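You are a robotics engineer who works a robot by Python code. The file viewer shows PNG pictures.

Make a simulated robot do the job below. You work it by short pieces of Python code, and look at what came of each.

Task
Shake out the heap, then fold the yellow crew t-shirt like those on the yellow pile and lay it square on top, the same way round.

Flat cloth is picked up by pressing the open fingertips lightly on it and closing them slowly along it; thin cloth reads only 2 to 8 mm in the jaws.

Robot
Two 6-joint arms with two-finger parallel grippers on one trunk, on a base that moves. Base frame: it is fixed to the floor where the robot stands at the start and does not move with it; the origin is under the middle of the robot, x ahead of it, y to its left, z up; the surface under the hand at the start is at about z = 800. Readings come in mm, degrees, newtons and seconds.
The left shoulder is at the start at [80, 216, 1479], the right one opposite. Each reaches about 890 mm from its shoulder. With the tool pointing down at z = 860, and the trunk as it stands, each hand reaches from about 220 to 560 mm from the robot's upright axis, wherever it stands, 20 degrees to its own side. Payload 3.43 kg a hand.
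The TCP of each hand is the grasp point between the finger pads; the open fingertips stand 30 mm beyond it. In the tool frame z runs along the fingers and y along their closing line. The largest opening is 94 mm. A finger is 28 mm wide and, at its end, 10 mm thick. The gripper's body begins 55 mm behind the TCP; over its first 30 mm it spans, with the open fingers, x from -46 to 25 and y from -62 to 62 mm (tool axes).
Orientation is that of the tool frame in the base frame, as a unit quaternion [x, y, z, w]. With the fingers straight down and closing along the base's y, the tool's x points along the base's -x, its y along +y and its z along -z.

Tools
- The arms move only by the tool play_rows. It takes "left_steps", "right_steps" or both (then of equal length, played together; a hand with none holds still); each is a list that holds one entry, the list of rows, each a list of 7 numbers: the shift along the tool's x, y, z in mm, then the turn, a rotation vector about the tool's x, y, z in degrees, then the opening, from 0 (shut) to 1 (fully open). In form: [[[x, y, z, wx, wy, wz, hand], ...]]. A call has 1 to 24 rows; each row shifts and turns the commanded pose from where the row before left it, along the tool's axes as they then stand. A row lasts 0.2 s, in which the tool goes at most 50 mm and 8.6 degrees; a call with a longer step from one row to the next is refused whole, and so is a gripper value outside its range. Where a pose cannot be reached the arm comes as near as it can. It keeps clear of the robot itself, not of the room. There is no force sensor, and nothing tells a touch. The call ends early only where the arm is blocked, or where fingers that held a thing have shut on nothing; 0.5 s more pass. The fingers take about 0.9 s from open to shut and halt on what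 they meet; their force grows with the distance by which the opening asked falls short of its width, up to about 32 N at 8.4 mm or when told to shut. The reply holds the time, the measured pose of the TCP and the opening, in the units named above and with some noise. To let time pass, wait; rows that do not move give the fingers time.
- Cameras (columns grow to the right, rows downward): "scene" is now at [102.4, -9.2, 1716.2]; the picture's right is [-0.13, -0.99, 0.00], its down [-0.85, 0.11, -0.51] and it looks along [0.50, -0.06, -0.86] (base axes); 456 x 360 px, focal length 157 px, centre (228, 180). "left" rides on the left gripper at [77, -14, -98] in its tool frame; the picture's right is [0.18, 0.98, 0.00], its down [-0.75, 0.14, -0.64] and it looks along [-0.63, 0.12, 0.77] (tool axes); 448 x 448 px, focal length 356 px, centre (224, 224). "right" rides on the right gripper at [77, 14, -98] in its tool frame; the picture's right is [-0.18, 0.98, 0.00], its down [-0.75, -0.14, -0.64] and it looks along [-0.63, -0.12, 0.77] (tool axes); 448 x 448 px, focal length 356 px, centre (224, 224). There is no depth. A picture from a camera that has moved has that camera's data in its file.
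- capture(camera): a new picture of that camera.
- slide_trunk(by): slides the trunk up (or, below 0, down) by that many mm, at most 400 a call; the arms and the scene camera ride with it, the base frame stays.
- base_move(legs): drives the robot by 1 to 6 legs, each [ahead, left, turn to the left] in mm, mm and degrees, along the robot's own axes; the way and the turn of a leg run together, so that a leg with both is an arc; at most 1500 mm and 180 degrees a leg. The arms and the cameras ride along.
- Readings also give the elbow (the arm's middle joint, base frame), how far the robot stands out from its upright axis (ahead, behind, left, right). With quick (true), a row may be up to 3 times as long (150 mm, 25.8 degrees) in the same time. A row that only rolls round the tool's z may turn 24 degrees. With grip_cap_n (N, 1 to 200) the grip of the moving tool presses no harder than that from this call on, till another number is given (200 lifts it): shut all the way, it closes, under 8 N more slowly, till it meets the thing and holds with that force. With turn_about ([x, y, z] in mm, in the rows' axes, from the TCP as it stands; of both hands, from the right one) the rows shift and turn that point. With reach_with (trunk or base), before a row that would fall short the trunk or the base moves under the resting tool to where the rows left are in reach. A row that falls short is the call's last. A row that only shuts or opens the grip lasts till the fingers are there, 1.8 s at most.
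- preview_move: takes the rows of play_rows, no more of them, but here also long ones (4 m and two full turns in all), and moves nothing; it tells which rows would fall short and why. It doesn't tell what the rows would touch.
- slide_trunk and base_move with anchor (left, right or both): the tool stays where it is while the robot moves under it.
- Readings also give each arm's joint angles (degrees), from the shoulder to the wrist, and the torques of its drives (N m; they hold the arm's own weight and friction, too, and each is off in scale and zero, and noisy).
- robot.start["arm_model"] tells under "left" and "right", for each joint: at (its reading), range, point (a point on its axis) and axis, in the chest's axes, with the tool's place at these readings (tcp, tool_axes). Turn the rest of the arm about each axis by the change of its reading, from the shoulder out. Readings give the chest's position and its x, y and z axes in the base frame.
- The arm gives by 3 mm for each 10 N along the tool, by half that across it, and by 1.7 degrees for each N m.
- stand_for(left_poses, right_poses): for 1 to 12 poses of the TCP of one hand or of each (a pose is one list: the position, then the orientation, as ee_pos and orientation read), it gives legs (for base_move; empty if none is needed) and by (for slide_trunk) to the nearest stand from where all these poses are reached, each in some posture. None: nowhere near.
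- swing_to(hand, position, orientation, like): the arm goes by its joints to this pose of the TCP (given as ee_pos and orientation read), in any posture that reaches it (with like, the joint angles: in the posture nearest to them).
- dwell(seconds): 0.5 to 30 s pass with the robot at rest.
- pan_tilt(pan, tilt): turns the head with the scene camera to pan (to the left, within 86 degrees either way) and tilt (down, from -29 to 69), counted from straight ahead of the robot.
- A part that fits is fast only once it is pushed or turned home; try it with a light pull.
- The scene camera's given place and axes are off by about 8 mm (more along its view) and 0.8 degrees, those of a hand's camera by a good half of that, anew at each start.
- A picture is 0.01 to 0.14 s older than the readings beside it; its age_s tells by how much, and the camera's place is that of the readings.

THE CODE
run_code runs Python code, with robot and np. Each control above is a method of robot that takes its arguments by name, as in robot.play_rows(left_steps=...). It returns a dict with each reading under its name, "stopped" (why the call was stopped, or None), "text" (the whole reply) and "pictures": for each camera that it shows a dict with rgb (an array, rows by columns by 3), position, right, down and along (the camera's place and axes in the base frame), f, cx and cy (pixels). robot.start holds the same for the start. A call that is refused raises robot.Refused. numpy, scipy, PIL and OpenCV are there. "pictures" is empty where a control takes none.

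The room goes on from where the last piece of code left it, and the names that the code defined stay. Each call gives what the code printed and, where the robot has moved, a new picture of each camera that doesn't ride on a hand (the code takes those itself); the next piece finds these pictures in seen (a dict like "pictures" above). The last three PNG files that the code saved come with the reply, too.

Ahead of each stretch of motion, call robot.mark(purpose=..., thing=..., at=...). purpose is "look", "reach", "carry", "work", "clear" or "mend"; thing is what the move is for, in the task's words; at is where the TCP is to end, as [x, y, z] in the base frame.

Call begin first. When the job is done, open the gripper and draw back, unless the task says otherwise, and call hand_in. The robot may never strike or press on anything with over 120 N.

Request:
begin()

```text
The code runs in /workdir/runs/start0.
time: 0.0
left_ee_pos: [523.6, 125.9, 1011.8]
left_orientation: [0.0, 1.0, 0.0, 0.0]
left_gripper_width: 94.0
left_joint angles: [-11.4, 17.0, 0.0, 93.0, 0.0, -110.0, 11.4]
left_joint torques: [0.78, 12.84, 0.36, 7.7, 0.0, -0.08, -0.06]
left_elbow: [219.0, 188.0, 1143.0]
right_ee_pos: [425.2, -325.7, 1011.7]
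right_orientation: [0.0, 1.0, 0.0, 0.0]
right_gripper_width: 94.0
right_joint angles: [17.7, 3.3, 0.0, 111.1, 0.0, -114.5, -17.7]
right_joint torques: [-0.05, 9.39, 0.22, 7.32, 0.08, 0.01, -0.03]
right_elbow: [135.0, -233.0, 1119.0]
trunk travel left (down, up): [-811.0, 29.0]
robot x, y, heading: [-1.6, 1.4, -0.1]
stands out: [570.0, 330.0, 300.0, 390.0]
chest position: [0.4, -0.1, 1478.9]
chest axes: [[1.0, 0.0, -0.0002], [0.0, 1.0, 0.0], [0.0002, 0.0, 1.0]]
head pan, tilt: [-7.3, 59.4]
at 0 s; pictures: scene
```

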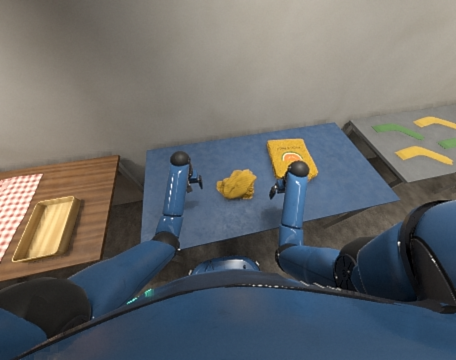

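```python
from PIL import Image
import json
print(robot.start.keys())
print(json.dumps(robot.start['arm_model'],default=str))
def save(p,name,s=2):
    im=Image.fromarray(p['rgb'].astype(np.uint8)); im=im.resize((int(im.width*s),int(im.height*s)),Image.LANCZOS); im.save(name)
P={}
for c in ['scene','left','right']:
    r=robot.capture(camera=c); P[c]=r['pictures'][c]
    print({k:v for k,v in P[c].items() if k!='rgb'})
    save(P[c],c+'.png',3 if c=='scene' else 2)
print(r['text'])
```

```text
dict_keys(['stopped', 'text', 'time', 'left_ee_pos', 'left_orientation', 'left_gripper_width', 'left_joint angles', 'left_joint torques', 'left_elbow', 'right_ee_pos', 'right_orientation', 'right_gripper_width', 'right_joint angles', 'right_joint torques', 'right_elbow', 'trunk travel left (down, up)', 'robot x, y, heading', 'stands out', 'chest position', 'chest axes', 'head pan, tilt', 'pictures', 'arm_model'])
{"left": {"at": [-11.44, 17.0, 0.0, 92.98, 0.0, -109.99, 11.44], "range": [[-107.0, 107.0], [-66.0, 124.0], [0.0, 0.0], [2.0, 147.0], [-164.0, 164.0], [-115.0, 115.0], [-172.0, 172.0]], "point": [[79.7, 215.7, 102.1], [79.7, 215.7, 0.2], [110.9, 209.4, -103.8], [218.3, 187.6, -335.5], [324.3, 166.2, -335.6], [523.2, 126.0, -261.7], [523.2, 125.9, -331.7]], "axis": [[-0.0002, 0.0, 1.0], [-0.1983, -0.9801, 0.0], [0.0, 0.0, 0.0], [-0.1983, -0.9801, 0.0], [-0.9211, 0.1864, -0.3419], [-0.1983, -0.9801, 0.0001], [0.0, 0.0001, 1.0]], "slides": [false, false, false, false, false, false, false], "tcp": [523.2, 125.9, -466.7], "tool_axes": [[-1.0, -0.0001, 0.0], [-0.0001, 1.0, -0.0001], [0.0, -0.0001, -1.0]]}, "right": {"at": [17.68, 3.29, 0.0, 111.14, 0.0, -114.45, -17.66], "range": [[-107.0, 107.0], [-66.0, 124.0], [0.0, 0.0], [2.0, 147.0], [-164.0, 164.0], [-115.0, 115.0], [-172.0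, 172.0]], "point": [[79.7, -215.6, 102.1], [79.7, -215.6, 0.2], [85.7, -217.5, -108.3], [134.8, -233.1, -359.5], [237.5, -265.9, -351.1], [424.8, -325.6, -261.8], [424.8, -325.6, -331.8]], "axis": [[0.0002, 0.0, -1.0], [-0.3038, -0.9527, 0.0], [0.0, 0.0, 0.0], [-0.3038, -0.9527, 0.0], [0.8674, -0.2766, 0.4137], [-0.3038, -0.9527, 0.0], [-0.0003, 0.0, -1.0]], "slides": [false, false, false, false, false, false, false], "tcp": [424.7, -325.6, -466.8], "tool_axes": [[-1.0, 0.0004, 0.0003], [0.0004, 1.0, 0.0], [-0.0003, 0.0, -1.0]]}}
{'position': array([ 102.4,   -9.2, 1716.2]), 'right': array([-0.1263, -0.992 ,  0.    ]), 'down': array([-0.8541,  0.1088, -0.5085]), 'along': array([ 0.5045, -0.0642, -0.861 ]), 'f': 157.2, 'cx': 228.0, 'cy': 180.0, 'age_s': 0.092}
{'position': array([ 447.1,  112. , 1111. ]), 'right': array([-1.835e-01,  9.830e-01,  9.000e-04]), 'down': array([0.7544, 0.1402, 0.6412]), 'along': array([ 0.6302,  0.1184, -0.7674]), 'f': 355.5, 'cx': 224.0, 'cy': 224.0, 'age_s': 0.093}
{'position': array([ 348.6, -311. , 1109.2]), 'right': array([1.852e-01, 9.827e-01, 7.000e-04]), 'down': array([ 0.7544, -0.1426,  0.6408]), 'along': array([ 0.6297, -0.1181, -0.7678]), 'f': 355.5, 'cx': 224.0, 'cy': 224.0, 'age_s': 0.083}
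taken
at 0 s; pictures: scene.png, left.png, right.png
```

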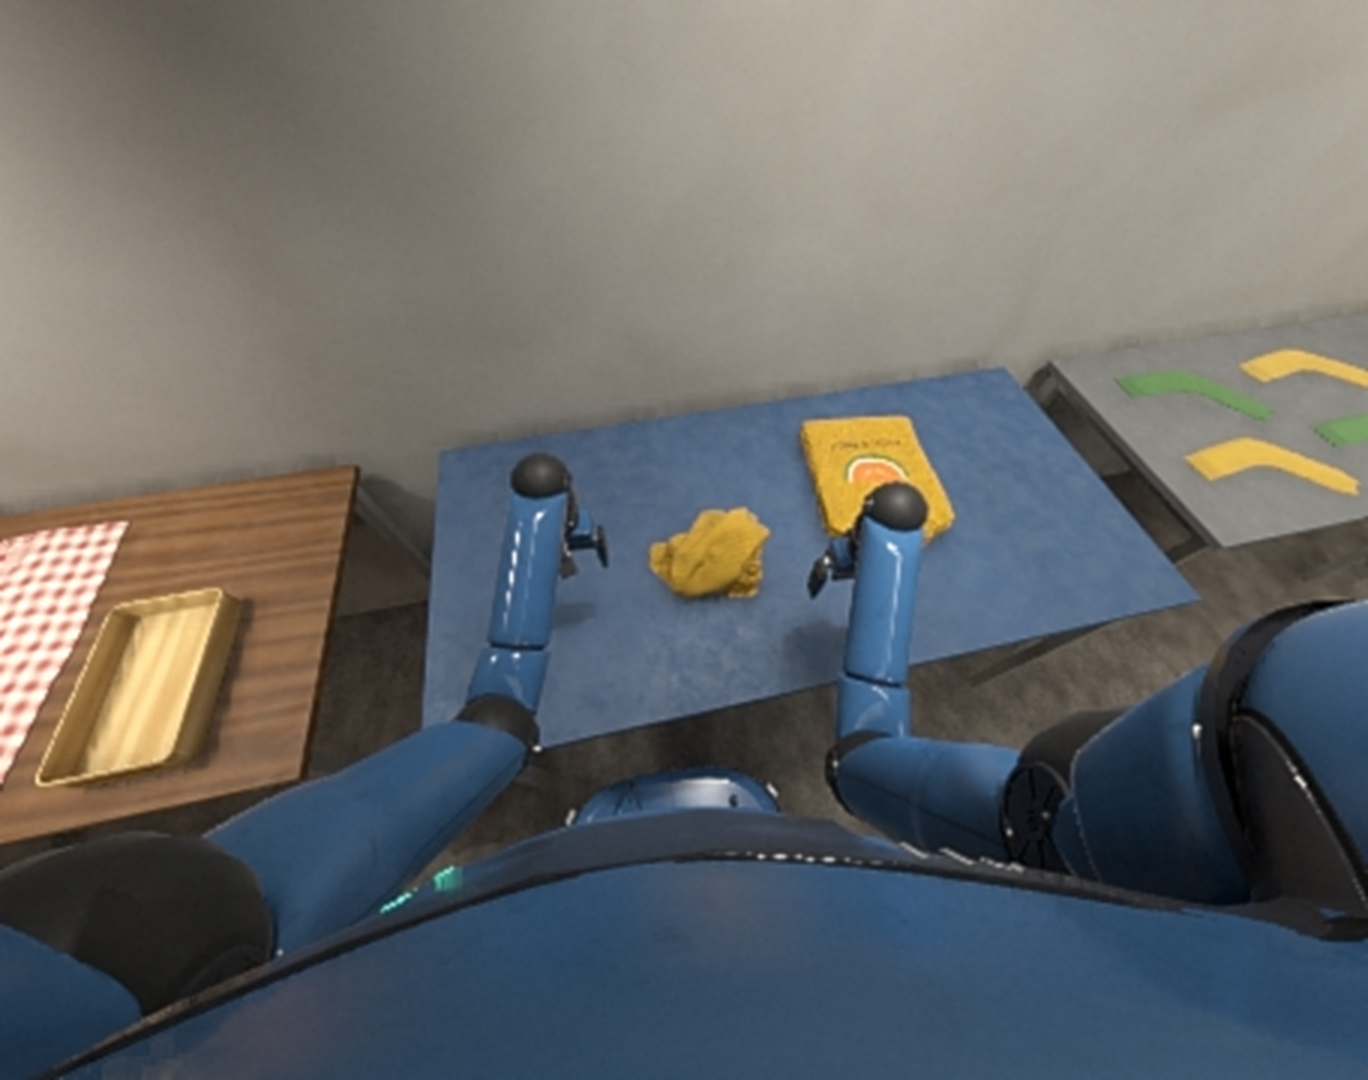

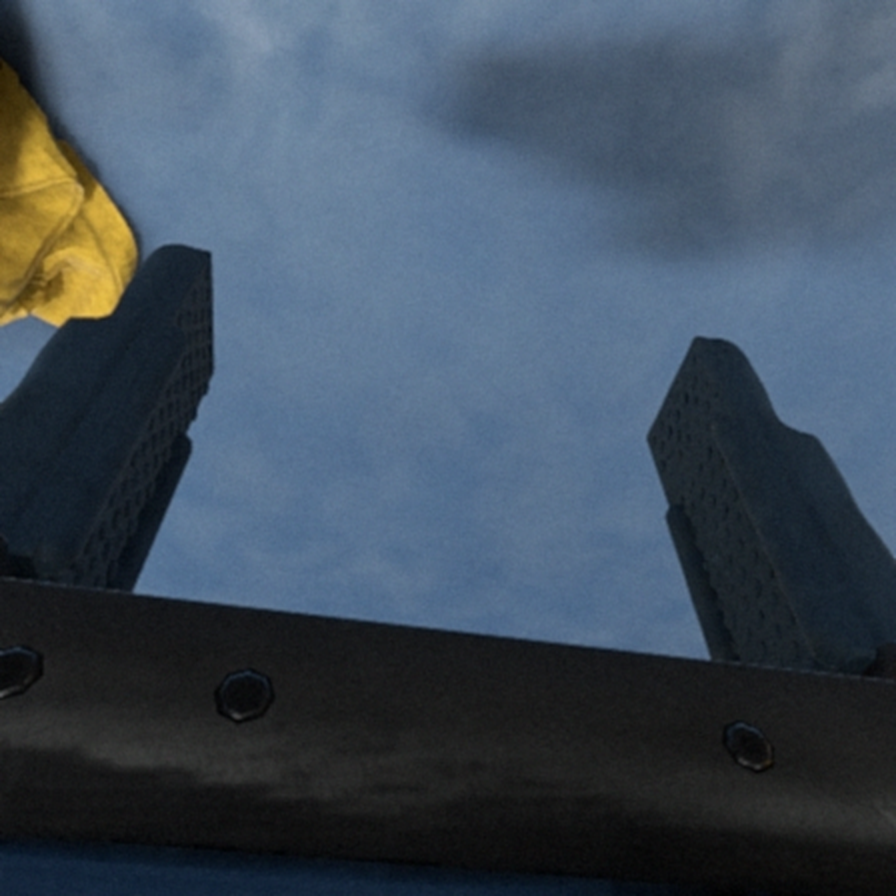

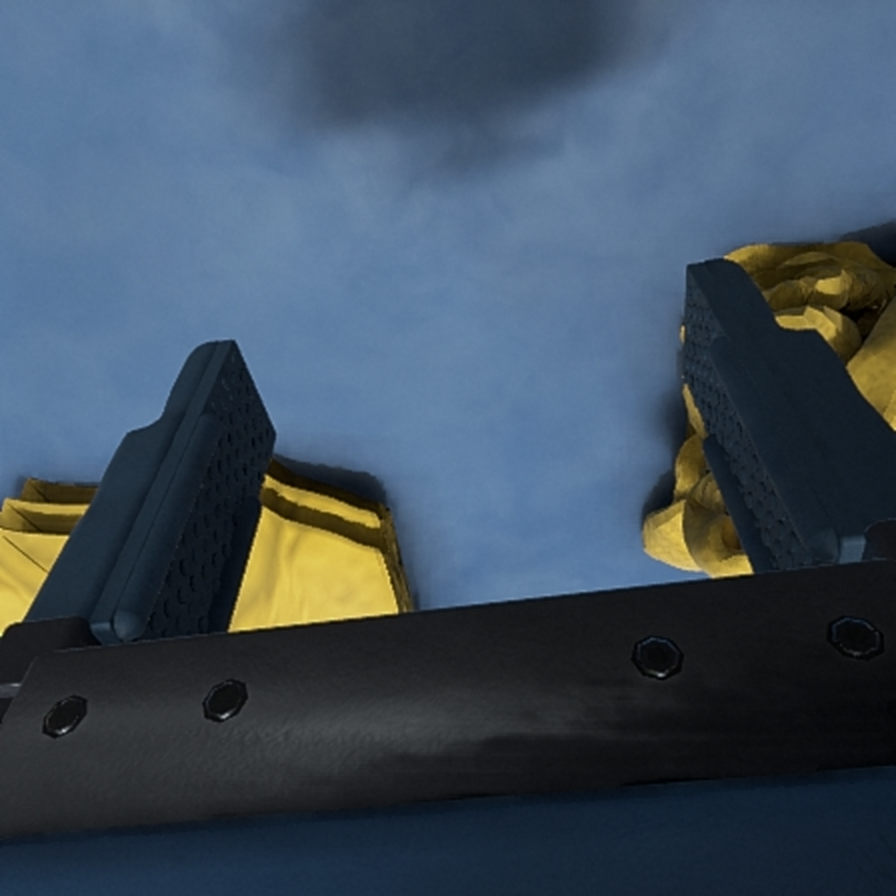

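```python
import cv2
from scipy.spatial.transform import Rotation as Rot, Slerp
def ray(p,u,v):
    d=p['along']+p['right']*(u-p['cx'])/p['f']+p['down']*(v-p['cy'])/p['f']; return d/np.linalg.norm(d)
def hit(p,u,v,z=800):
    d=ray(p,u,v); return p['position']+d*(z-p['position'][2])/d[2]
def proj(p,X):
    X=np.asarray(X,float)-p['position']; w=X@p['along']
    return np.stack([p['cx']+p['f']*(X@p['right'])/w, p['cy']+p['f']*(X@p['down'])/w],-1)
def cap(c,n=6):
    ps=[robot.capture(camera=c)['pictures'][c] for i in range(n)]
    p=dict(ps[-1]); p['rgb']=np.mean([q['rgb'].astype(float) for q in ps],0)
    for k in ['position','right','down','along']: p[k]=np.mean([q[k] for q in ps],0)
    return p
def top(p,name,x0=200,x1=1100,y0=-950,y1=450,z=800,s=1.0,grid=100,pts=(),gain=1):
    xs=np.arange(x1,x0,-1/s); ys=np.arange(y1,y0,-1/s)
    Y,X=np.meshgrid(ys,xs); W=np.stack([X,Y,np.full_like(X,z)],-1)
    uv=(proj(p,W)-0.5).astype(np.float32)
    im=cv2.remap(np.clip(p['rgb']*gain,0,255).astype(np.uint8),uv[...,0],uv[...,1],cv2.INTER_CUBIC)
    im=np.ascontiguousarray(im)
    if grid:
        ov=im.copy()
        for x in range(int(np.ceil(x0/grid)*grid),int(x1),grid):
            r=int((x1-x)*s); cv2.line(ov,(0,r),(im.shape[1],r),(255,255,255),1)
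        for y in range(int(np.ceil(y0/grid)*grid),int(y1),grid):
            c=int((y1-y)*s); cv2.line(ov,(c,0),(c,im.shape[0]),(255,255,255),1)
        im=cv2.addWeighted(im,0.75,ov,0.25,0)
        for x in range(int(np.ceil(x0/grid)*grid),int(x1),grid):
            cv2.putText(im,str(x),(2,int((x1-x)*s)-2),0,0.45,(255,255,255),1)
        for y in range(int(np.ceil(y0/grid)*grid),int(y1),grid):
            cv2.putText(im,str(y),(int((y1-y)*s)+2,12),0,0.45,(255,255,255),1)
    for q in pts: cv2.circle(im,(int((y1-q[1])*s),int((x1-q[0])*s)),4,(255,0,0),1)
    if name: Image.fromarray(im).save(name)
    return im
def crop(p,name,u0,v0,u1,v1,s=6,gain=1):
    im=Image.fromarray(np.clip(p['rgb']*gain,0,255).astype(np.uint8)).crop((u0,v0,u1,v1)); im.resize((int(im.width*s),int(im.height*s)),Image.BICUBIC).save(name)
S0=cap('scene',12)
top(S0,'top.png')
crop(S0,'crop.png',200,125,330,210,9)
for uv in [(440,452),(1004,367),(1200,599),(540,750)]: print(hit(S0,uv[0]/3,uv[1]/3))
```

```text
[974.47780811 503.54006795 800.        ]
[ 1096.91438378 -1064.99163588   800.        ]
[  359.49438203 -1134.84247059   800.        ]
[239.51469216 232.73302909 800.        ]
at 0 s; pictures: top.png, crop.png
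```

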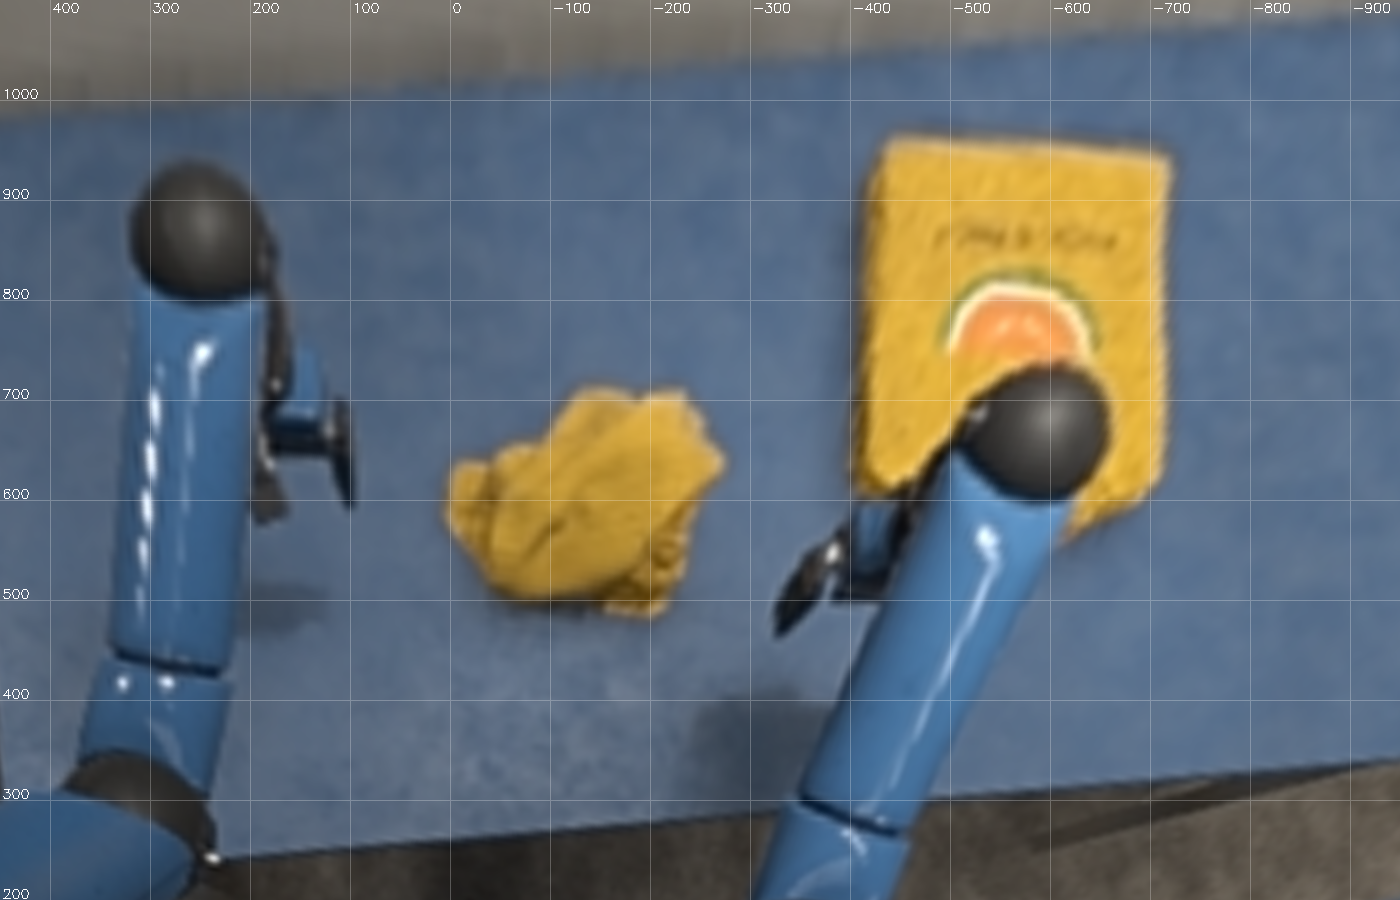

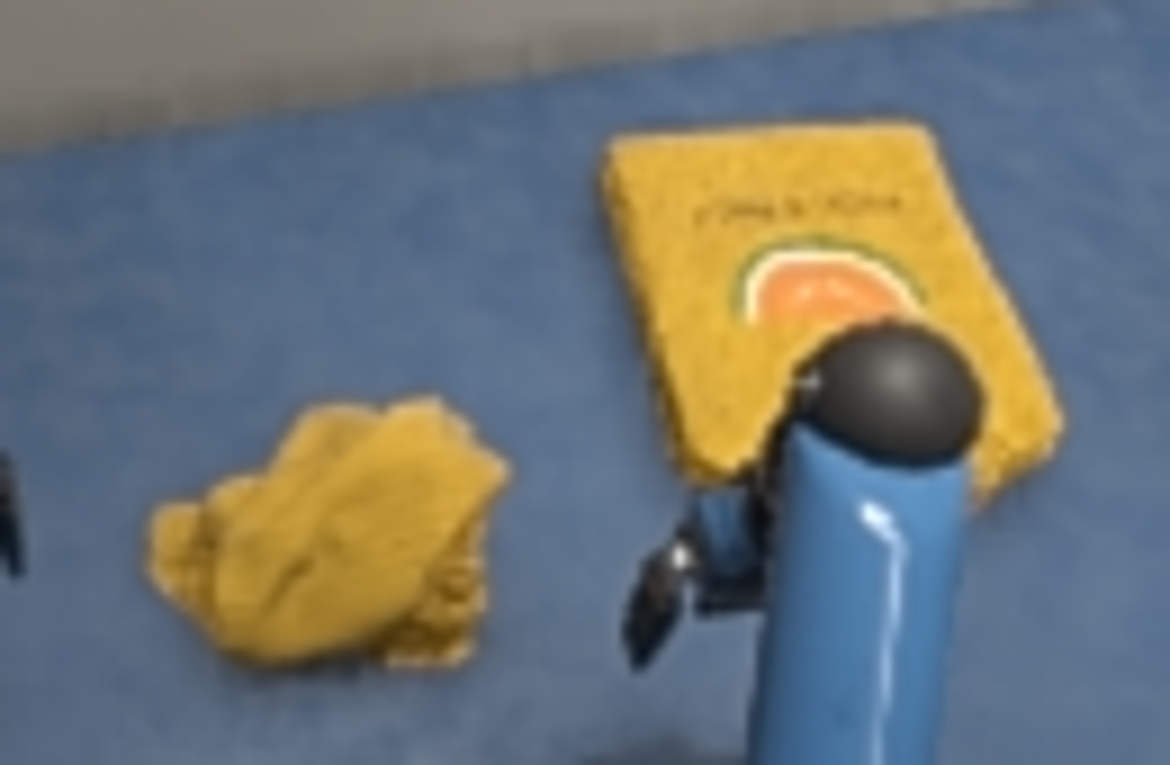

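```python
AM=robot.start['arm_model']
ST={k:v for k,v in robot.start.items() if k not in('pictures','arm_model')}
def upd(r):
    for k,v in r.items():
        if k not in('pictures','arm_model'): ST[k]=v
    return r
def pose(h): return np.array(ST[h+'_ee_pos'],float),Rot.from_quat(ST[h+'_orientation'])
def fk(h,q):
    m=AM[h]; R=np.eye(3); t=np.zeros(3); pts=[]
    for i in range(7):
        a=np.array(m['axis'][i]); p=np.array(m['point'][i]); pts.append(R@p+t)
        if np.linalg.norm(a)<.5: continue
        Ri=Rot.from_rotvec(a/np.linalg.norm(a)*np.radians(q[i]-m['at'][i])).as_matrix()
        t=t+R@(p-Ri@p); R=R@Ri
    return R@np.array(m['tcp'])+t, R@np.array(m['tool_axes']).T, np.array(pts)
from scipy.optimize import least_squares
IDX=[0,1,3,4,5,6]
def ik(h,p,R,chest=None,yaw=None,q0=None):
    if chest is None: chest=np.array(ST['chest position'])
    if yaw is None: yaw=ST['robot x, y, heading'][2]
    C=Rot.from_euler('z',yaw,degrees=True).as_matrix()
    pl=C.T@(np.array(p)-chest); Rl=C.T@R.as_matrix()
    rg=np.array(AM[h]['range'])[IDX]
    if q0 is None: q0=ST[h+'_joint angles']
    x0=np.clip(np.array(q0,float)[IDX],rg[:,0]+.1,rg[:,1]-.1)
    def full(x): q=np.zeros(7); q[IDX]=x; return q
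    def f(x):
        a,b,_=fk(h,full(x)); return np.r_[a-pl,300*Rot.from_matrix(b@Rl.T).as_rotvec()]
    s=least_squares(f,x0,bounds=(rg[:,0],rg[:,1]),max_nfev=60)
    q=full(s.x); pts=fk(h,q)[2]@C.T+chest
    return q,np.linalg.norm(s.fun),pts
def ori(z,y):
    z=np.array(z,float); z/=np.linalg.norm(z); y=np.array(y,float); y=y-z*(y@z); y/=np.linalg.norm(y)
    return Rot.from_matrix(np.c_[np.cross(y,z),y,z])
DOWN=Rot.from_quat([0,1,0,0])
def O(yaw=0,tilt=0,az=0):
    # fingers down, turned by yaw about the vertical, then leaned by tilt so they point towards azimuth az
    a=np.radians(az); ax=np.array([np.sin(a),-np.cos(a),0])
    return Rot.from_rotvec(ax*np.radians(tilt))*Rot.from_euler('z',yaw,degrees=True)*DOWN
print(O(0,30,0).as_matrix().round(2))
for z in (0,200,300,400): print(z,hit(S0,680/3,769/3,z))
R0=cap('right',8); L0=cap('left',8)
crop(R0,'r.png',0,100,448,330,3); crop(L0,'l.png',0,0,150,200,4)
crop(S0,'s.png',150,190,420,290,5,gain=2.2)
```

```text
[[-0.87  0.    0.5 ]
 [ 0.    1.    0.  ]
 [-0.5   0.   -0.87]]
0 [243.10863901 -13.77719814   0.        ]
200 [226.71094188 -13.24378733 200.        ]
300 [218.51209332 -12.97708193 300.        ]
400 [210.31324476 -12.71037653 400.        ]
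at 0 s; pictures: r.png, l.png, s.png
```

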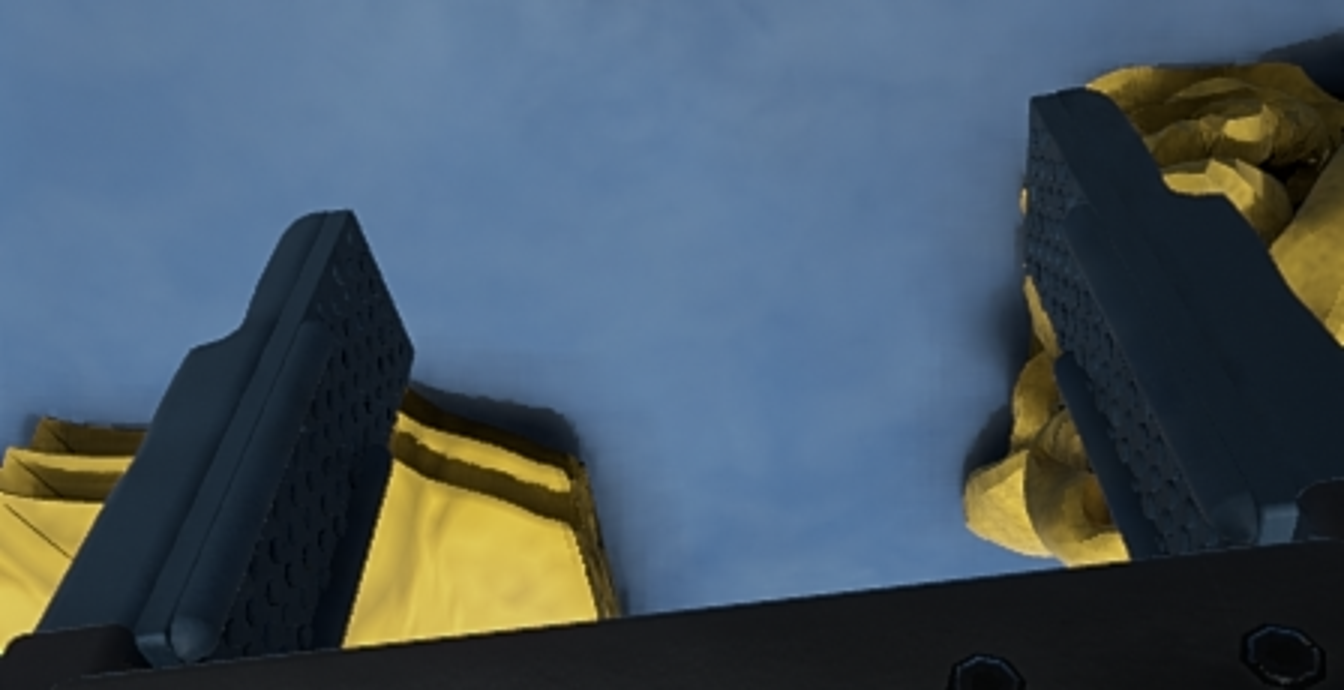

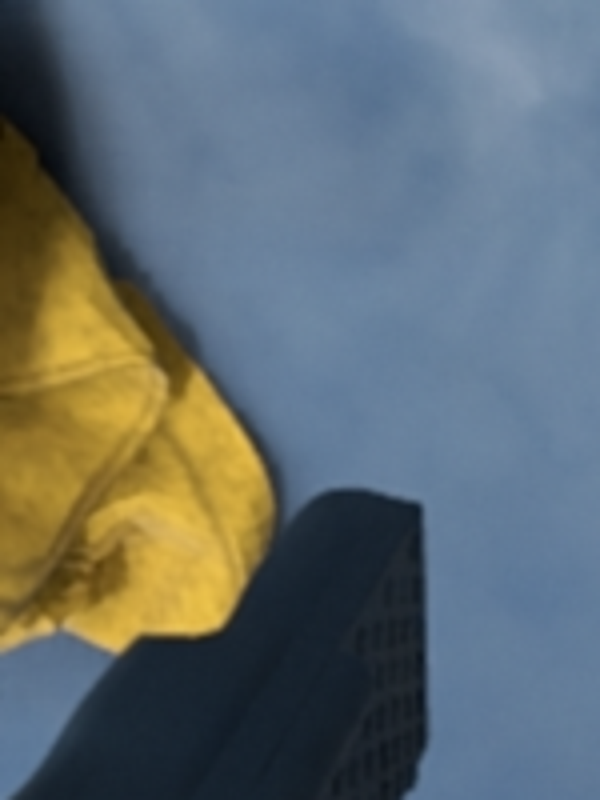

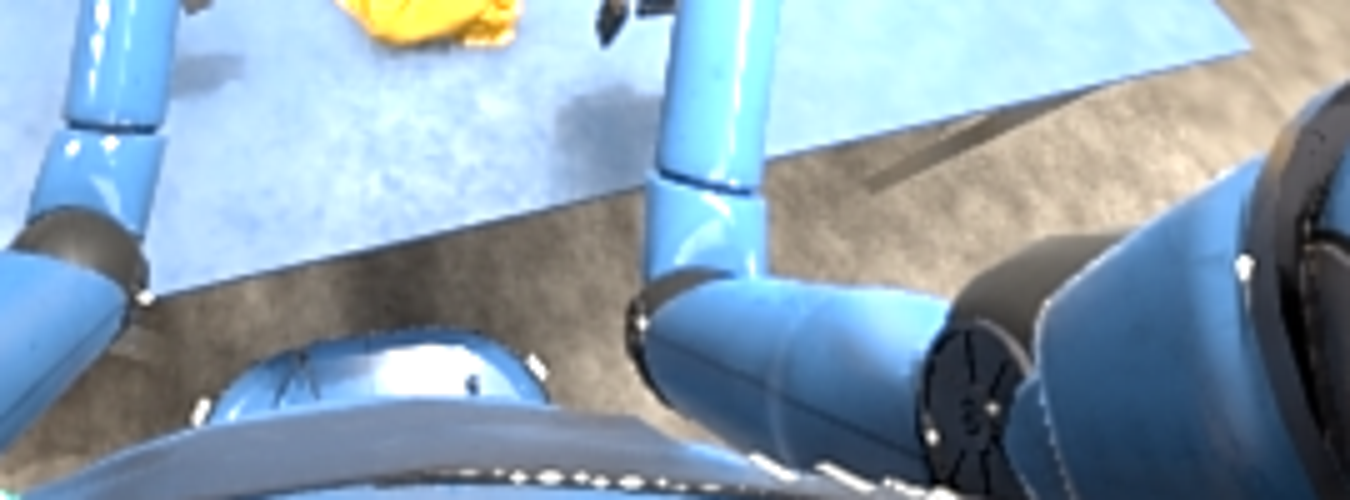

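```python
from scipy.interpolate import PchipInterpolator
G={'left':1.0,'right':1.0}
def plan(W,step=40,astep=7.5,smooth=True,ns=None):
    # W: {hand:[(p,R,g),...]} ; None keeps the value before
    K={}
    for h,w in W.items():
        p,R=pose(h); g=G[h]; k=[(p,R,g)]
        for a in w:
            p=p if a[0] is None else np.array(a[0],float); R=R if a[1] is None else a[1]; g=g if a[2] is None else a[2]; k.append((p,R,g))
        K[h]=k
    m=len(next(iter(K.values())))-1
    steps=np.broadcast_to(step,(m,))
    if ns is None:
        ns=[max(1,int(np.ceil(max(max(np.linalg.norm(k[i+1][0]-k[i][0])/steps[i],np.degrees((k[i][1].inv()*k[i+1][1]).magnitude())/astep) for k in K.values())))) for i in range(m)]
    T=np.r_[0,np.cumsum(ns)]; t=np.arange(T[-1]+1); out={}
    for h,k in K.items():
        Pk=np.array([a[0] for a in k])
        Pp=PchipInterpolator(T,Pk)(t) if (smooth and m>1) else np.array([np.interp(t,T,Pk[:,j]) for j in range(3)]).T
        Rs=Slerp(T,Rot.concatenate([a[1] for a in k]))(t); gs=np.interp(t,T,[a[2] for a in k])
        out[h]=(Pp,Rs,gs)
    return out
def torows(tr):
    Pp,Rs,gs=tr
    return [[*map(float,Rs[i].inv().apply(Pp[i+1]-Pp[i])),*map(float,np.degrees((Rs[i].inv()*Rs[i+1]).as_rotvec())),float(np.clip(gs[i+1],0,1))] for i in range(len(Pp)-1)]
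def show():
    for h in('left','right'):
        p,R=pose(h); M=R.as_matrix(); print(h,p.round(1),'z',M[:,2].round(2),'y',M[:,1].round(2),'w',ST[h+'_gripper_width'],'q',ST[h+'_joint angles'],'elb',ST[h+'_elbow'])
    print('t',ST['time'],'base',ST['robot x, y, heading'],'chest',ST['chest position'],'out',ST['stands out'])
def play(tr,prev=False,**kw):
    rows={h:torows(t) for h,t in tr.items()}; n=len(next(iter(rows.values())))
    mx=max(np.linalg.norm(r[:3]) for v in rows.values() for r in v)
    assert mx<=(150 if kw.get('quick') else 50),mx
    if prev:
        r=robot.preview_move(**{h+'_steps':[v[:24]] for h,v in rows.items()}); print(n,'rows',r['text']); return r
    for i in range(0,n,24):
        r=upd(robot.play_rows(**{h+'_steps':[v[i:i+24]] for h,v in rows.items()},**kw))
        for h,v in rows.items(): G[h]=v[i:i+24][-1][6]
        if r['stopped']: print('STOPPED',r['stopped']); print(r['text']); break
    for h,t in tr.items():
        e=pose(h)[0]-t[0][-1]
        if np.linalg.norm(e)>3: print(h,'off by',e.round(1), r['text'][:300])
    return r
def go(L=None,R=None,step=40,astep=7.5,smooth=True,ns=None,prev=False,**kw):
    W={}
    if L: W['left']=L
    if R: W['right']=R
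    return play(plan(W,step,astep,smooth,ns),prev=prev,**kw)
def check(tr,chest=None,yaw=None,every=1):
    for h,(Pp,Rs,gs) in tr.items():
        q=ST[h+'_joint angles']
        for i in range(0,len(Pp),every):
            q,e,pts=ik(h,Pp[i],Rs[i],chest,yaw,q)
            print(h,i,Pp[i].round(0),q[IDX].round(0),'err %.0f'%e,'elb',pts[3].round(0),'wr',pts[5].round(0))
go(L=[([470,-80,1040],O(-15),1)],prev=True)
robot.mark(purpose='reach',thing='the heap',at=[470,-80,1040])
go(L=[([470,-80,1040],O(-15),1)]); show()
L1=cap('left',8); crop(L1,'l.png',0,0,448,330,3,gain=1.2)
```

```text
6 rows every row is in reach
left [ 469.8  -80.1 1040.1] z [ 0.  0. -1.] y [0.26 0.97 0.  ] w 94.0 q [-37.3, 23.8, 0.0, 87.8, -0.2, -111.7, 22.3] elb [223.0, 106.0, 1163.0]
right [ 425.4 -325.7 1011.4] z [-0.  0. -1.] y [0. 1. 0.] w 94.0 q [17.7, 3.3, 0.0, 111.1, 0.0, -114.4, -17.7] elb [135.0, -233.0, 1119.0]
t 1.8 base [-1.6, 1.4, -0.1] chest [0.4, -0.1, 1478.9] out [520.0, 330.0, 310.0, 390.0]
at 2 s; pictures: scene, l.png
```

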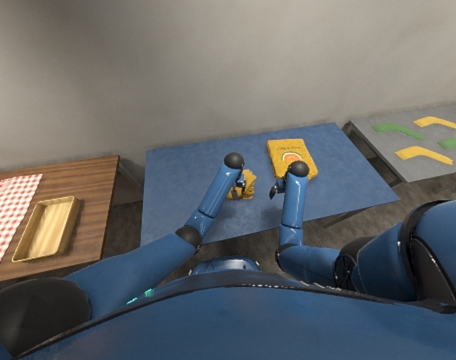

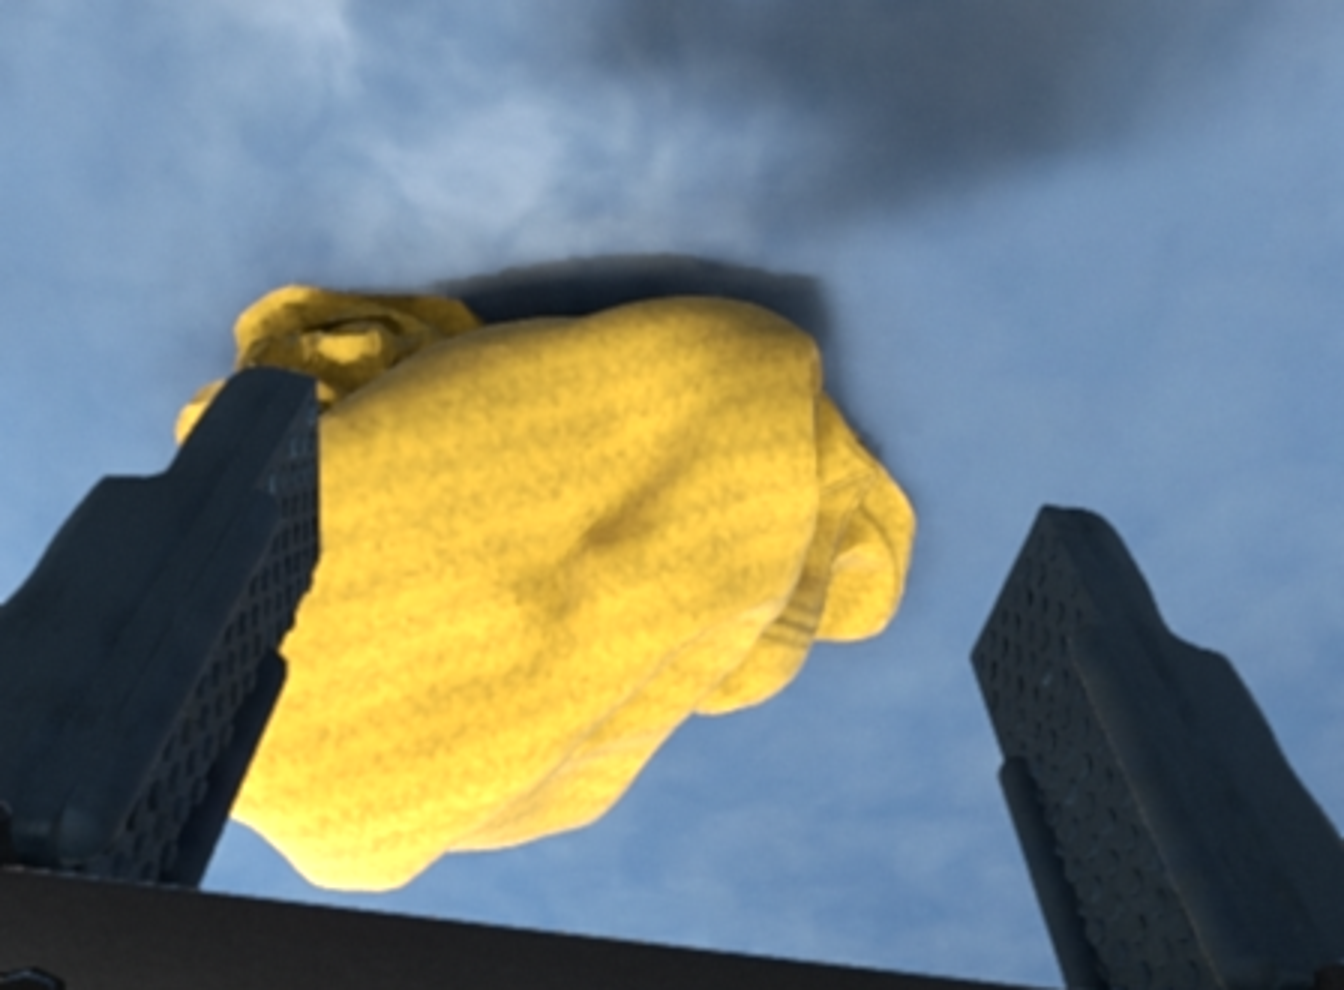

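```python
def enh(p,name,u0,v0,u1,v1,s=6,rot=False,k=2.0,sig=6):
    a=p['rgb'].astype(np.float32); b=cv2.GaussianBlur(a,(0,0),sig)
    e=np.clip(0.85*b+k*(a-b)+10,0,255).astype(np.uint8)
    im=Image.fromarray(e).crop((u0,v0,u1,v1)); im=im.resize((int(im.width*s),int(im.height*s)),Image.BICUBIC)
    if rot: im=im.rotate(180)
    im.save(name)
L1=cap('left',16)
enh(L1,'l.png',50,85,320,305,5,k=2.5)
enh(L1,'l2.png',200,90,320,260,7,k=3)
enh(L0,'l3.png',0,20,90,170,7,k=3)
```

```text
at 2 s; pictures: l.png, l2.png, l3.png
```

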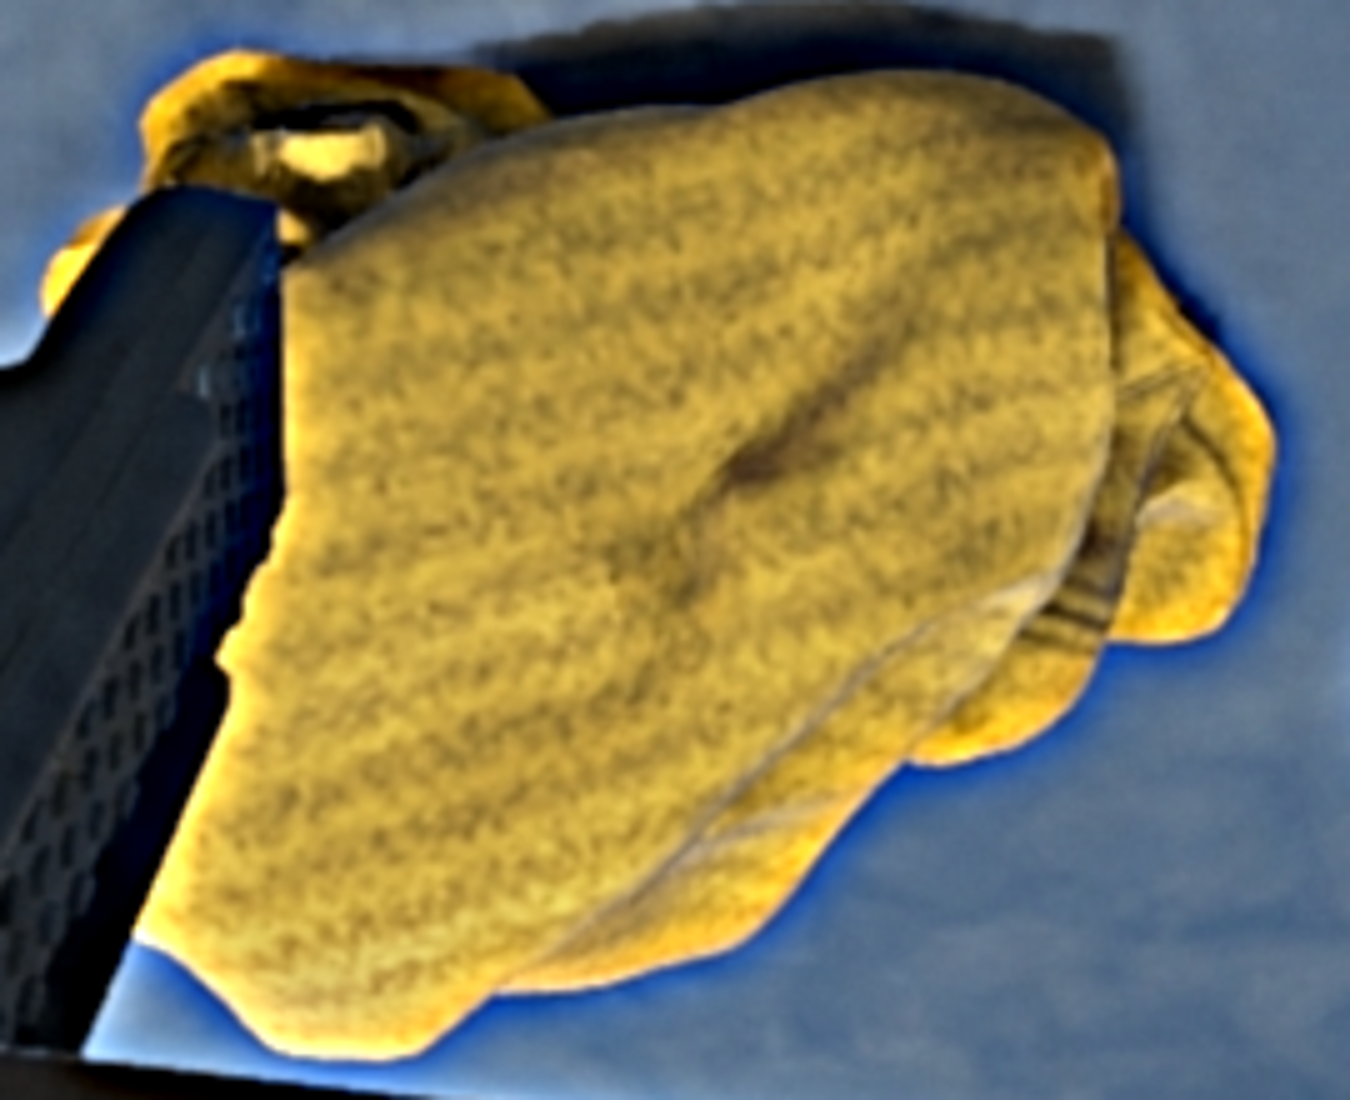

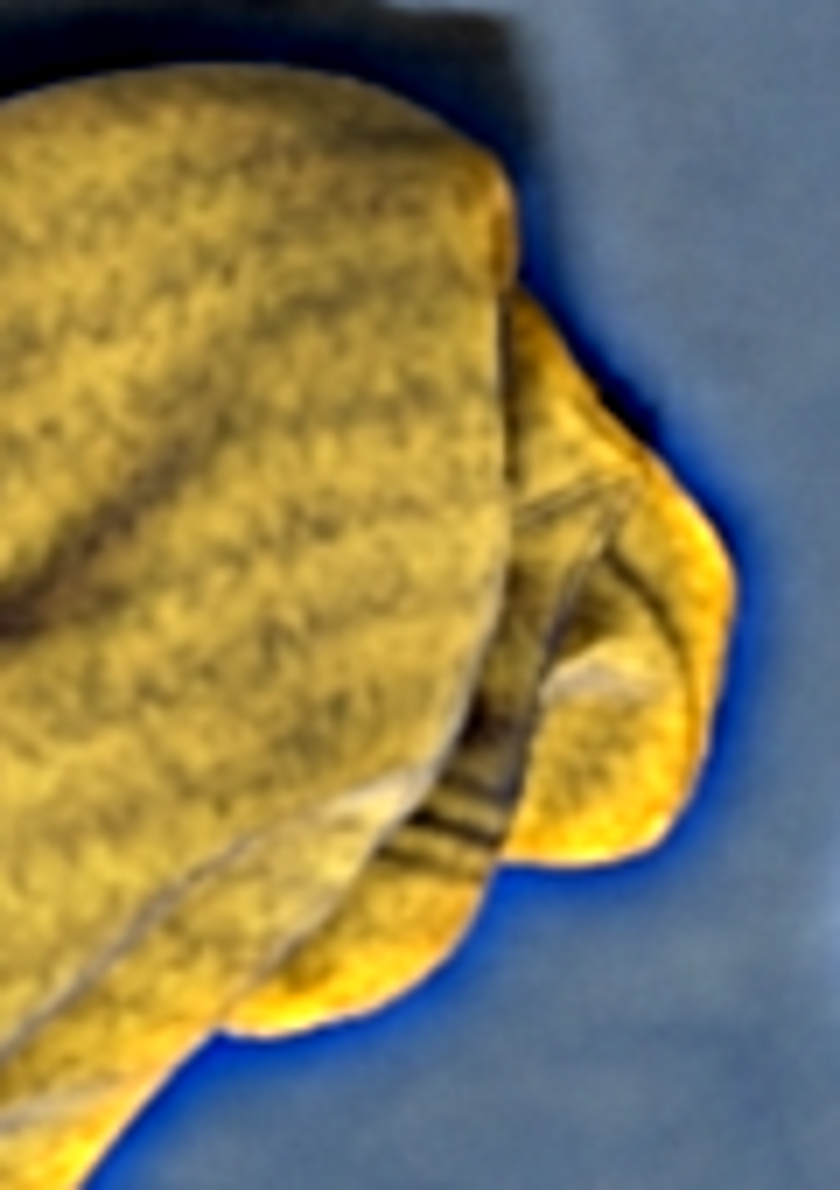

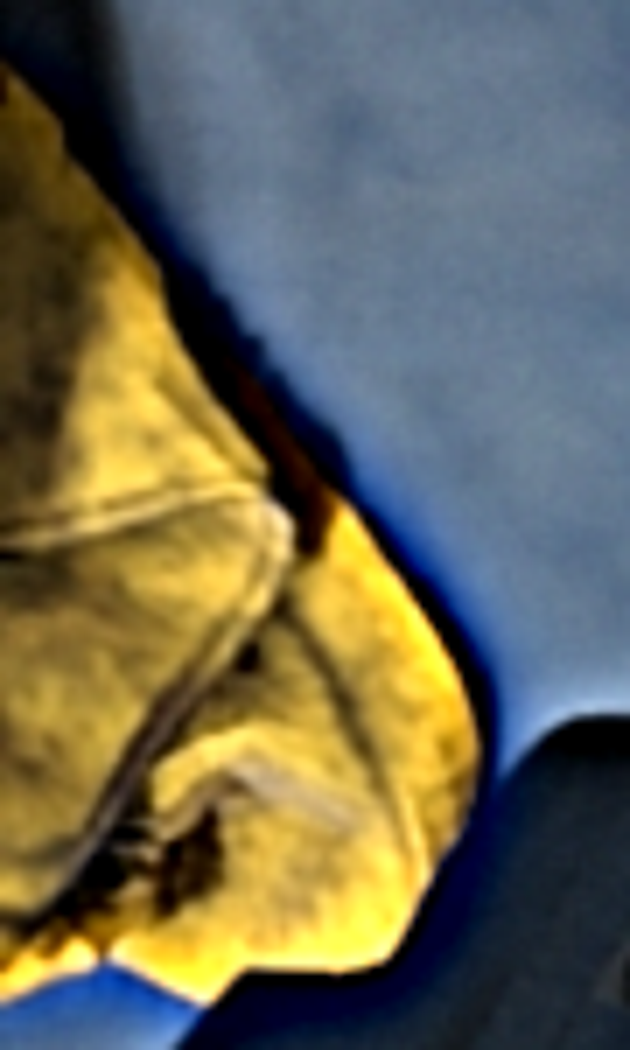

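```python
def tri(*obs):
    A=np.zeros((3,3)); b=np.zeros(3)
    for p,u,v in obs:
        d=ray(p,u,v); M=np.eye(3)-np.outer(d,d); A+=M; b+=M@p['position']
    X=np.linalg.solve(A,b)
    return X.round(1),[round(float(np.linalg.norm(np.cross(X-p['position'],ray(p,u,v)))),1) for p,u,v in obs]
print(tri((L0,40.5,93),(L1,290.7,158.9)))
print('inner',tri((L0,238/7,20+750/7),(L1,200+590/7,90+660/7)))
print('outer',tri((L0,482/7,20+755/7),(L1,200+737/7,90+590/7)))
print('notch',tri((L0,105/7,20+960/7),(L1,200+500/7,90+858/7)))
# table height by matching the table's mottling between the two left pictures
def tv(p,z,x0=490,x1=640,y0=20,y1=110):
    a=top(p,None,x0,x1,y0,y1,z,1,0).astype(np.float32).mean(2); return cv2.GaussianBlur(a,(0,0),1.5)-cv2.GaussianBlur(a,(0,0),10)
for z in range(780,821,4):
    a=tv(L0,z,490,560,20,100);b=tv(L1,z,490,560,20,100); print(z,round(float(np.corrcoef(a.ravel(),b.ravel())[0,1]),2),end='; ')
top(L1,'t1.png',420,800,-320,140,z=830,s=2,grid=50)
top(L0,'t0.png',420,800,-120,340,z=830,s=2,grid=50)
```

```text
(array([579.7, -18. , 815.6]), [1.0, 1.0])
inner (array([607.6, -24.7, 821.7]), [0.0, 0.0])
outer (array([608.6,   0. , 806.9]), [1.9, 1.9])
notch (array([633.4, -39.4, 834.9]), [0.9, 0.9])
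780 0.4; 784 0.38; 788 0.36; 792 0.34; 796 0.31; 800 0.28; 804 0.25; 808 0.19; 812 0.14; 816 0.07; 820 0.01;
at 2 s; pictures: t1.png, t0.png
```

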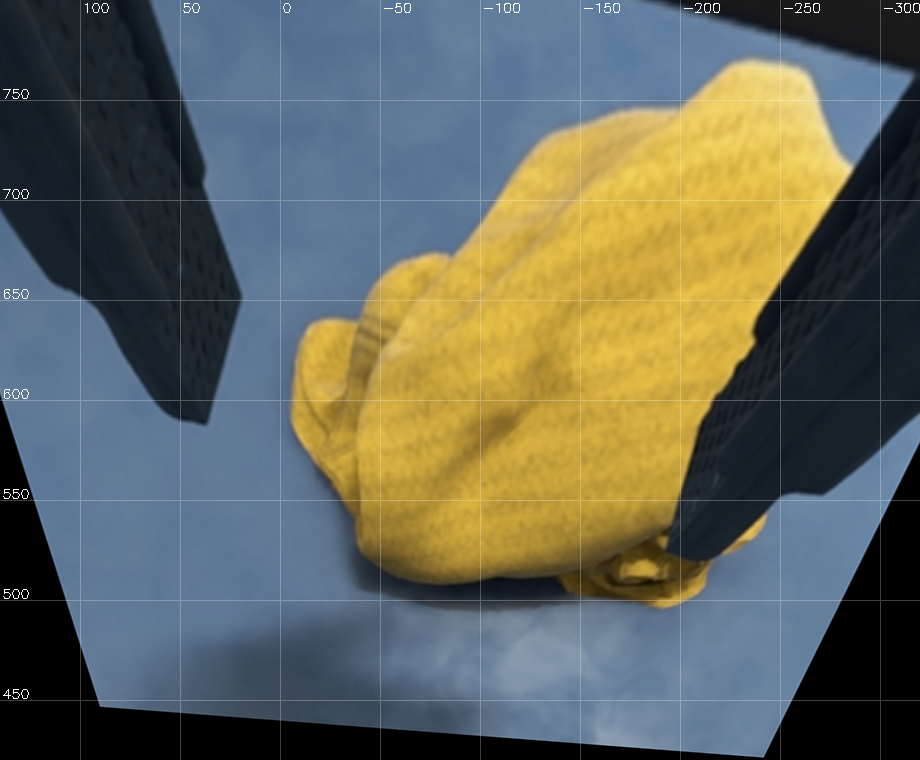

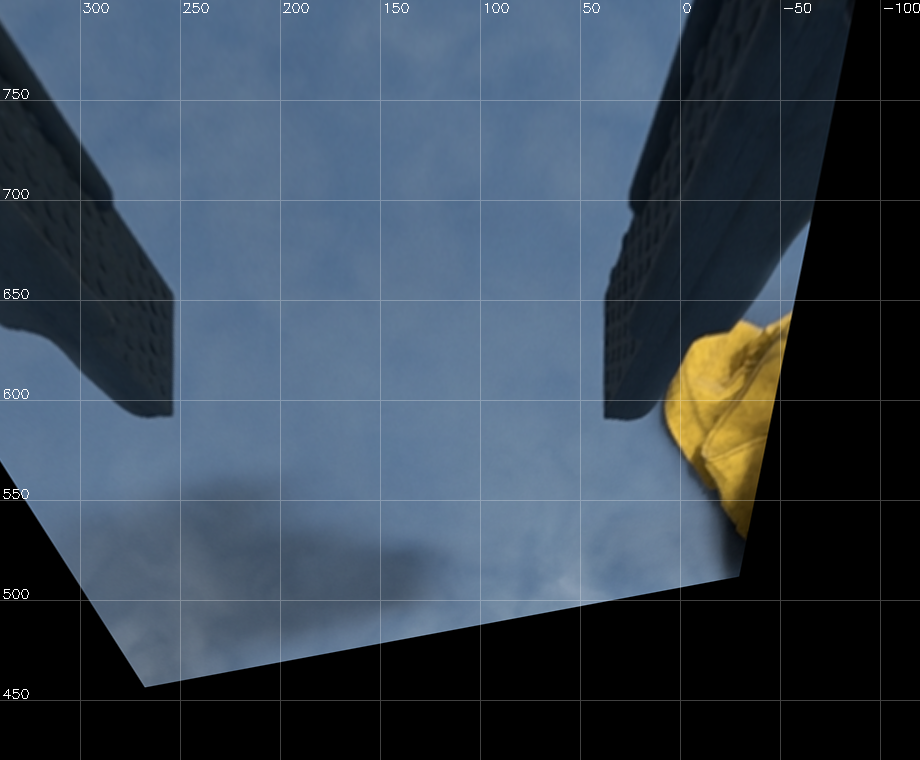

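```python
Rg=O(-65,22,-65)
ch=np.array(ST['chest position'])-[0,0,130]
for p in ([555,25,905],[577,-12,834]):
    q,e,pts=ik('left',p,Rg,ch); print(q.round(0),e,pts[3].round(0))
robot.mark(purpose='reach',thing='the heap',at=[555,25,905])
go(L=[([555,25,1035],Rg,0.65)])
upd(robot.slide_trunk(by=-130)); show()
L2=cap('left',12); crop(L2,'l.png',0,0,448,330,3); enh(L2,'l2.png',120,60,340,300,5,k=2.5)
print(proj(L2,[579.7,-18,815.6]))
```

```text
[-15.  18.   0.  93.  17. -96. -46.] 2.3494910696861987e-12 [ 224.  176. 1016.]
[-19.  22.   0.  74.  16. -81. -47.] 3.7974363484257463e-13 [ 242.  161. 1027.]
left [555.4  24.9 905.4] z [ 0.16 -0.34 -0.93] y [ 0.91  0.42 -0.  ] w 61.0 q [-15.2, 18.3, 0.0, 92.5, 17.0, -95.9, -45.7] elb [224.0, 177.0, 1017.0]
right [ 425.3 -326.   882.5] z [ 0.  0. -1.] y [0. 1. 0.] w 94.0 q [17.7, 3.3, 0.0, 111.1, 0.0, -114.4, -17.7] elb [135.0, -233.0, 989.9]
t 6.2 base [-1.6, 1.4, -0.1] chest [0.1, -0.1, 1349.6] out [600.0, 330.0, 300.0, 390.0]
[226.31373491 124.13774076]
at 6 s; pictures: scene, l.png, l2.png
```

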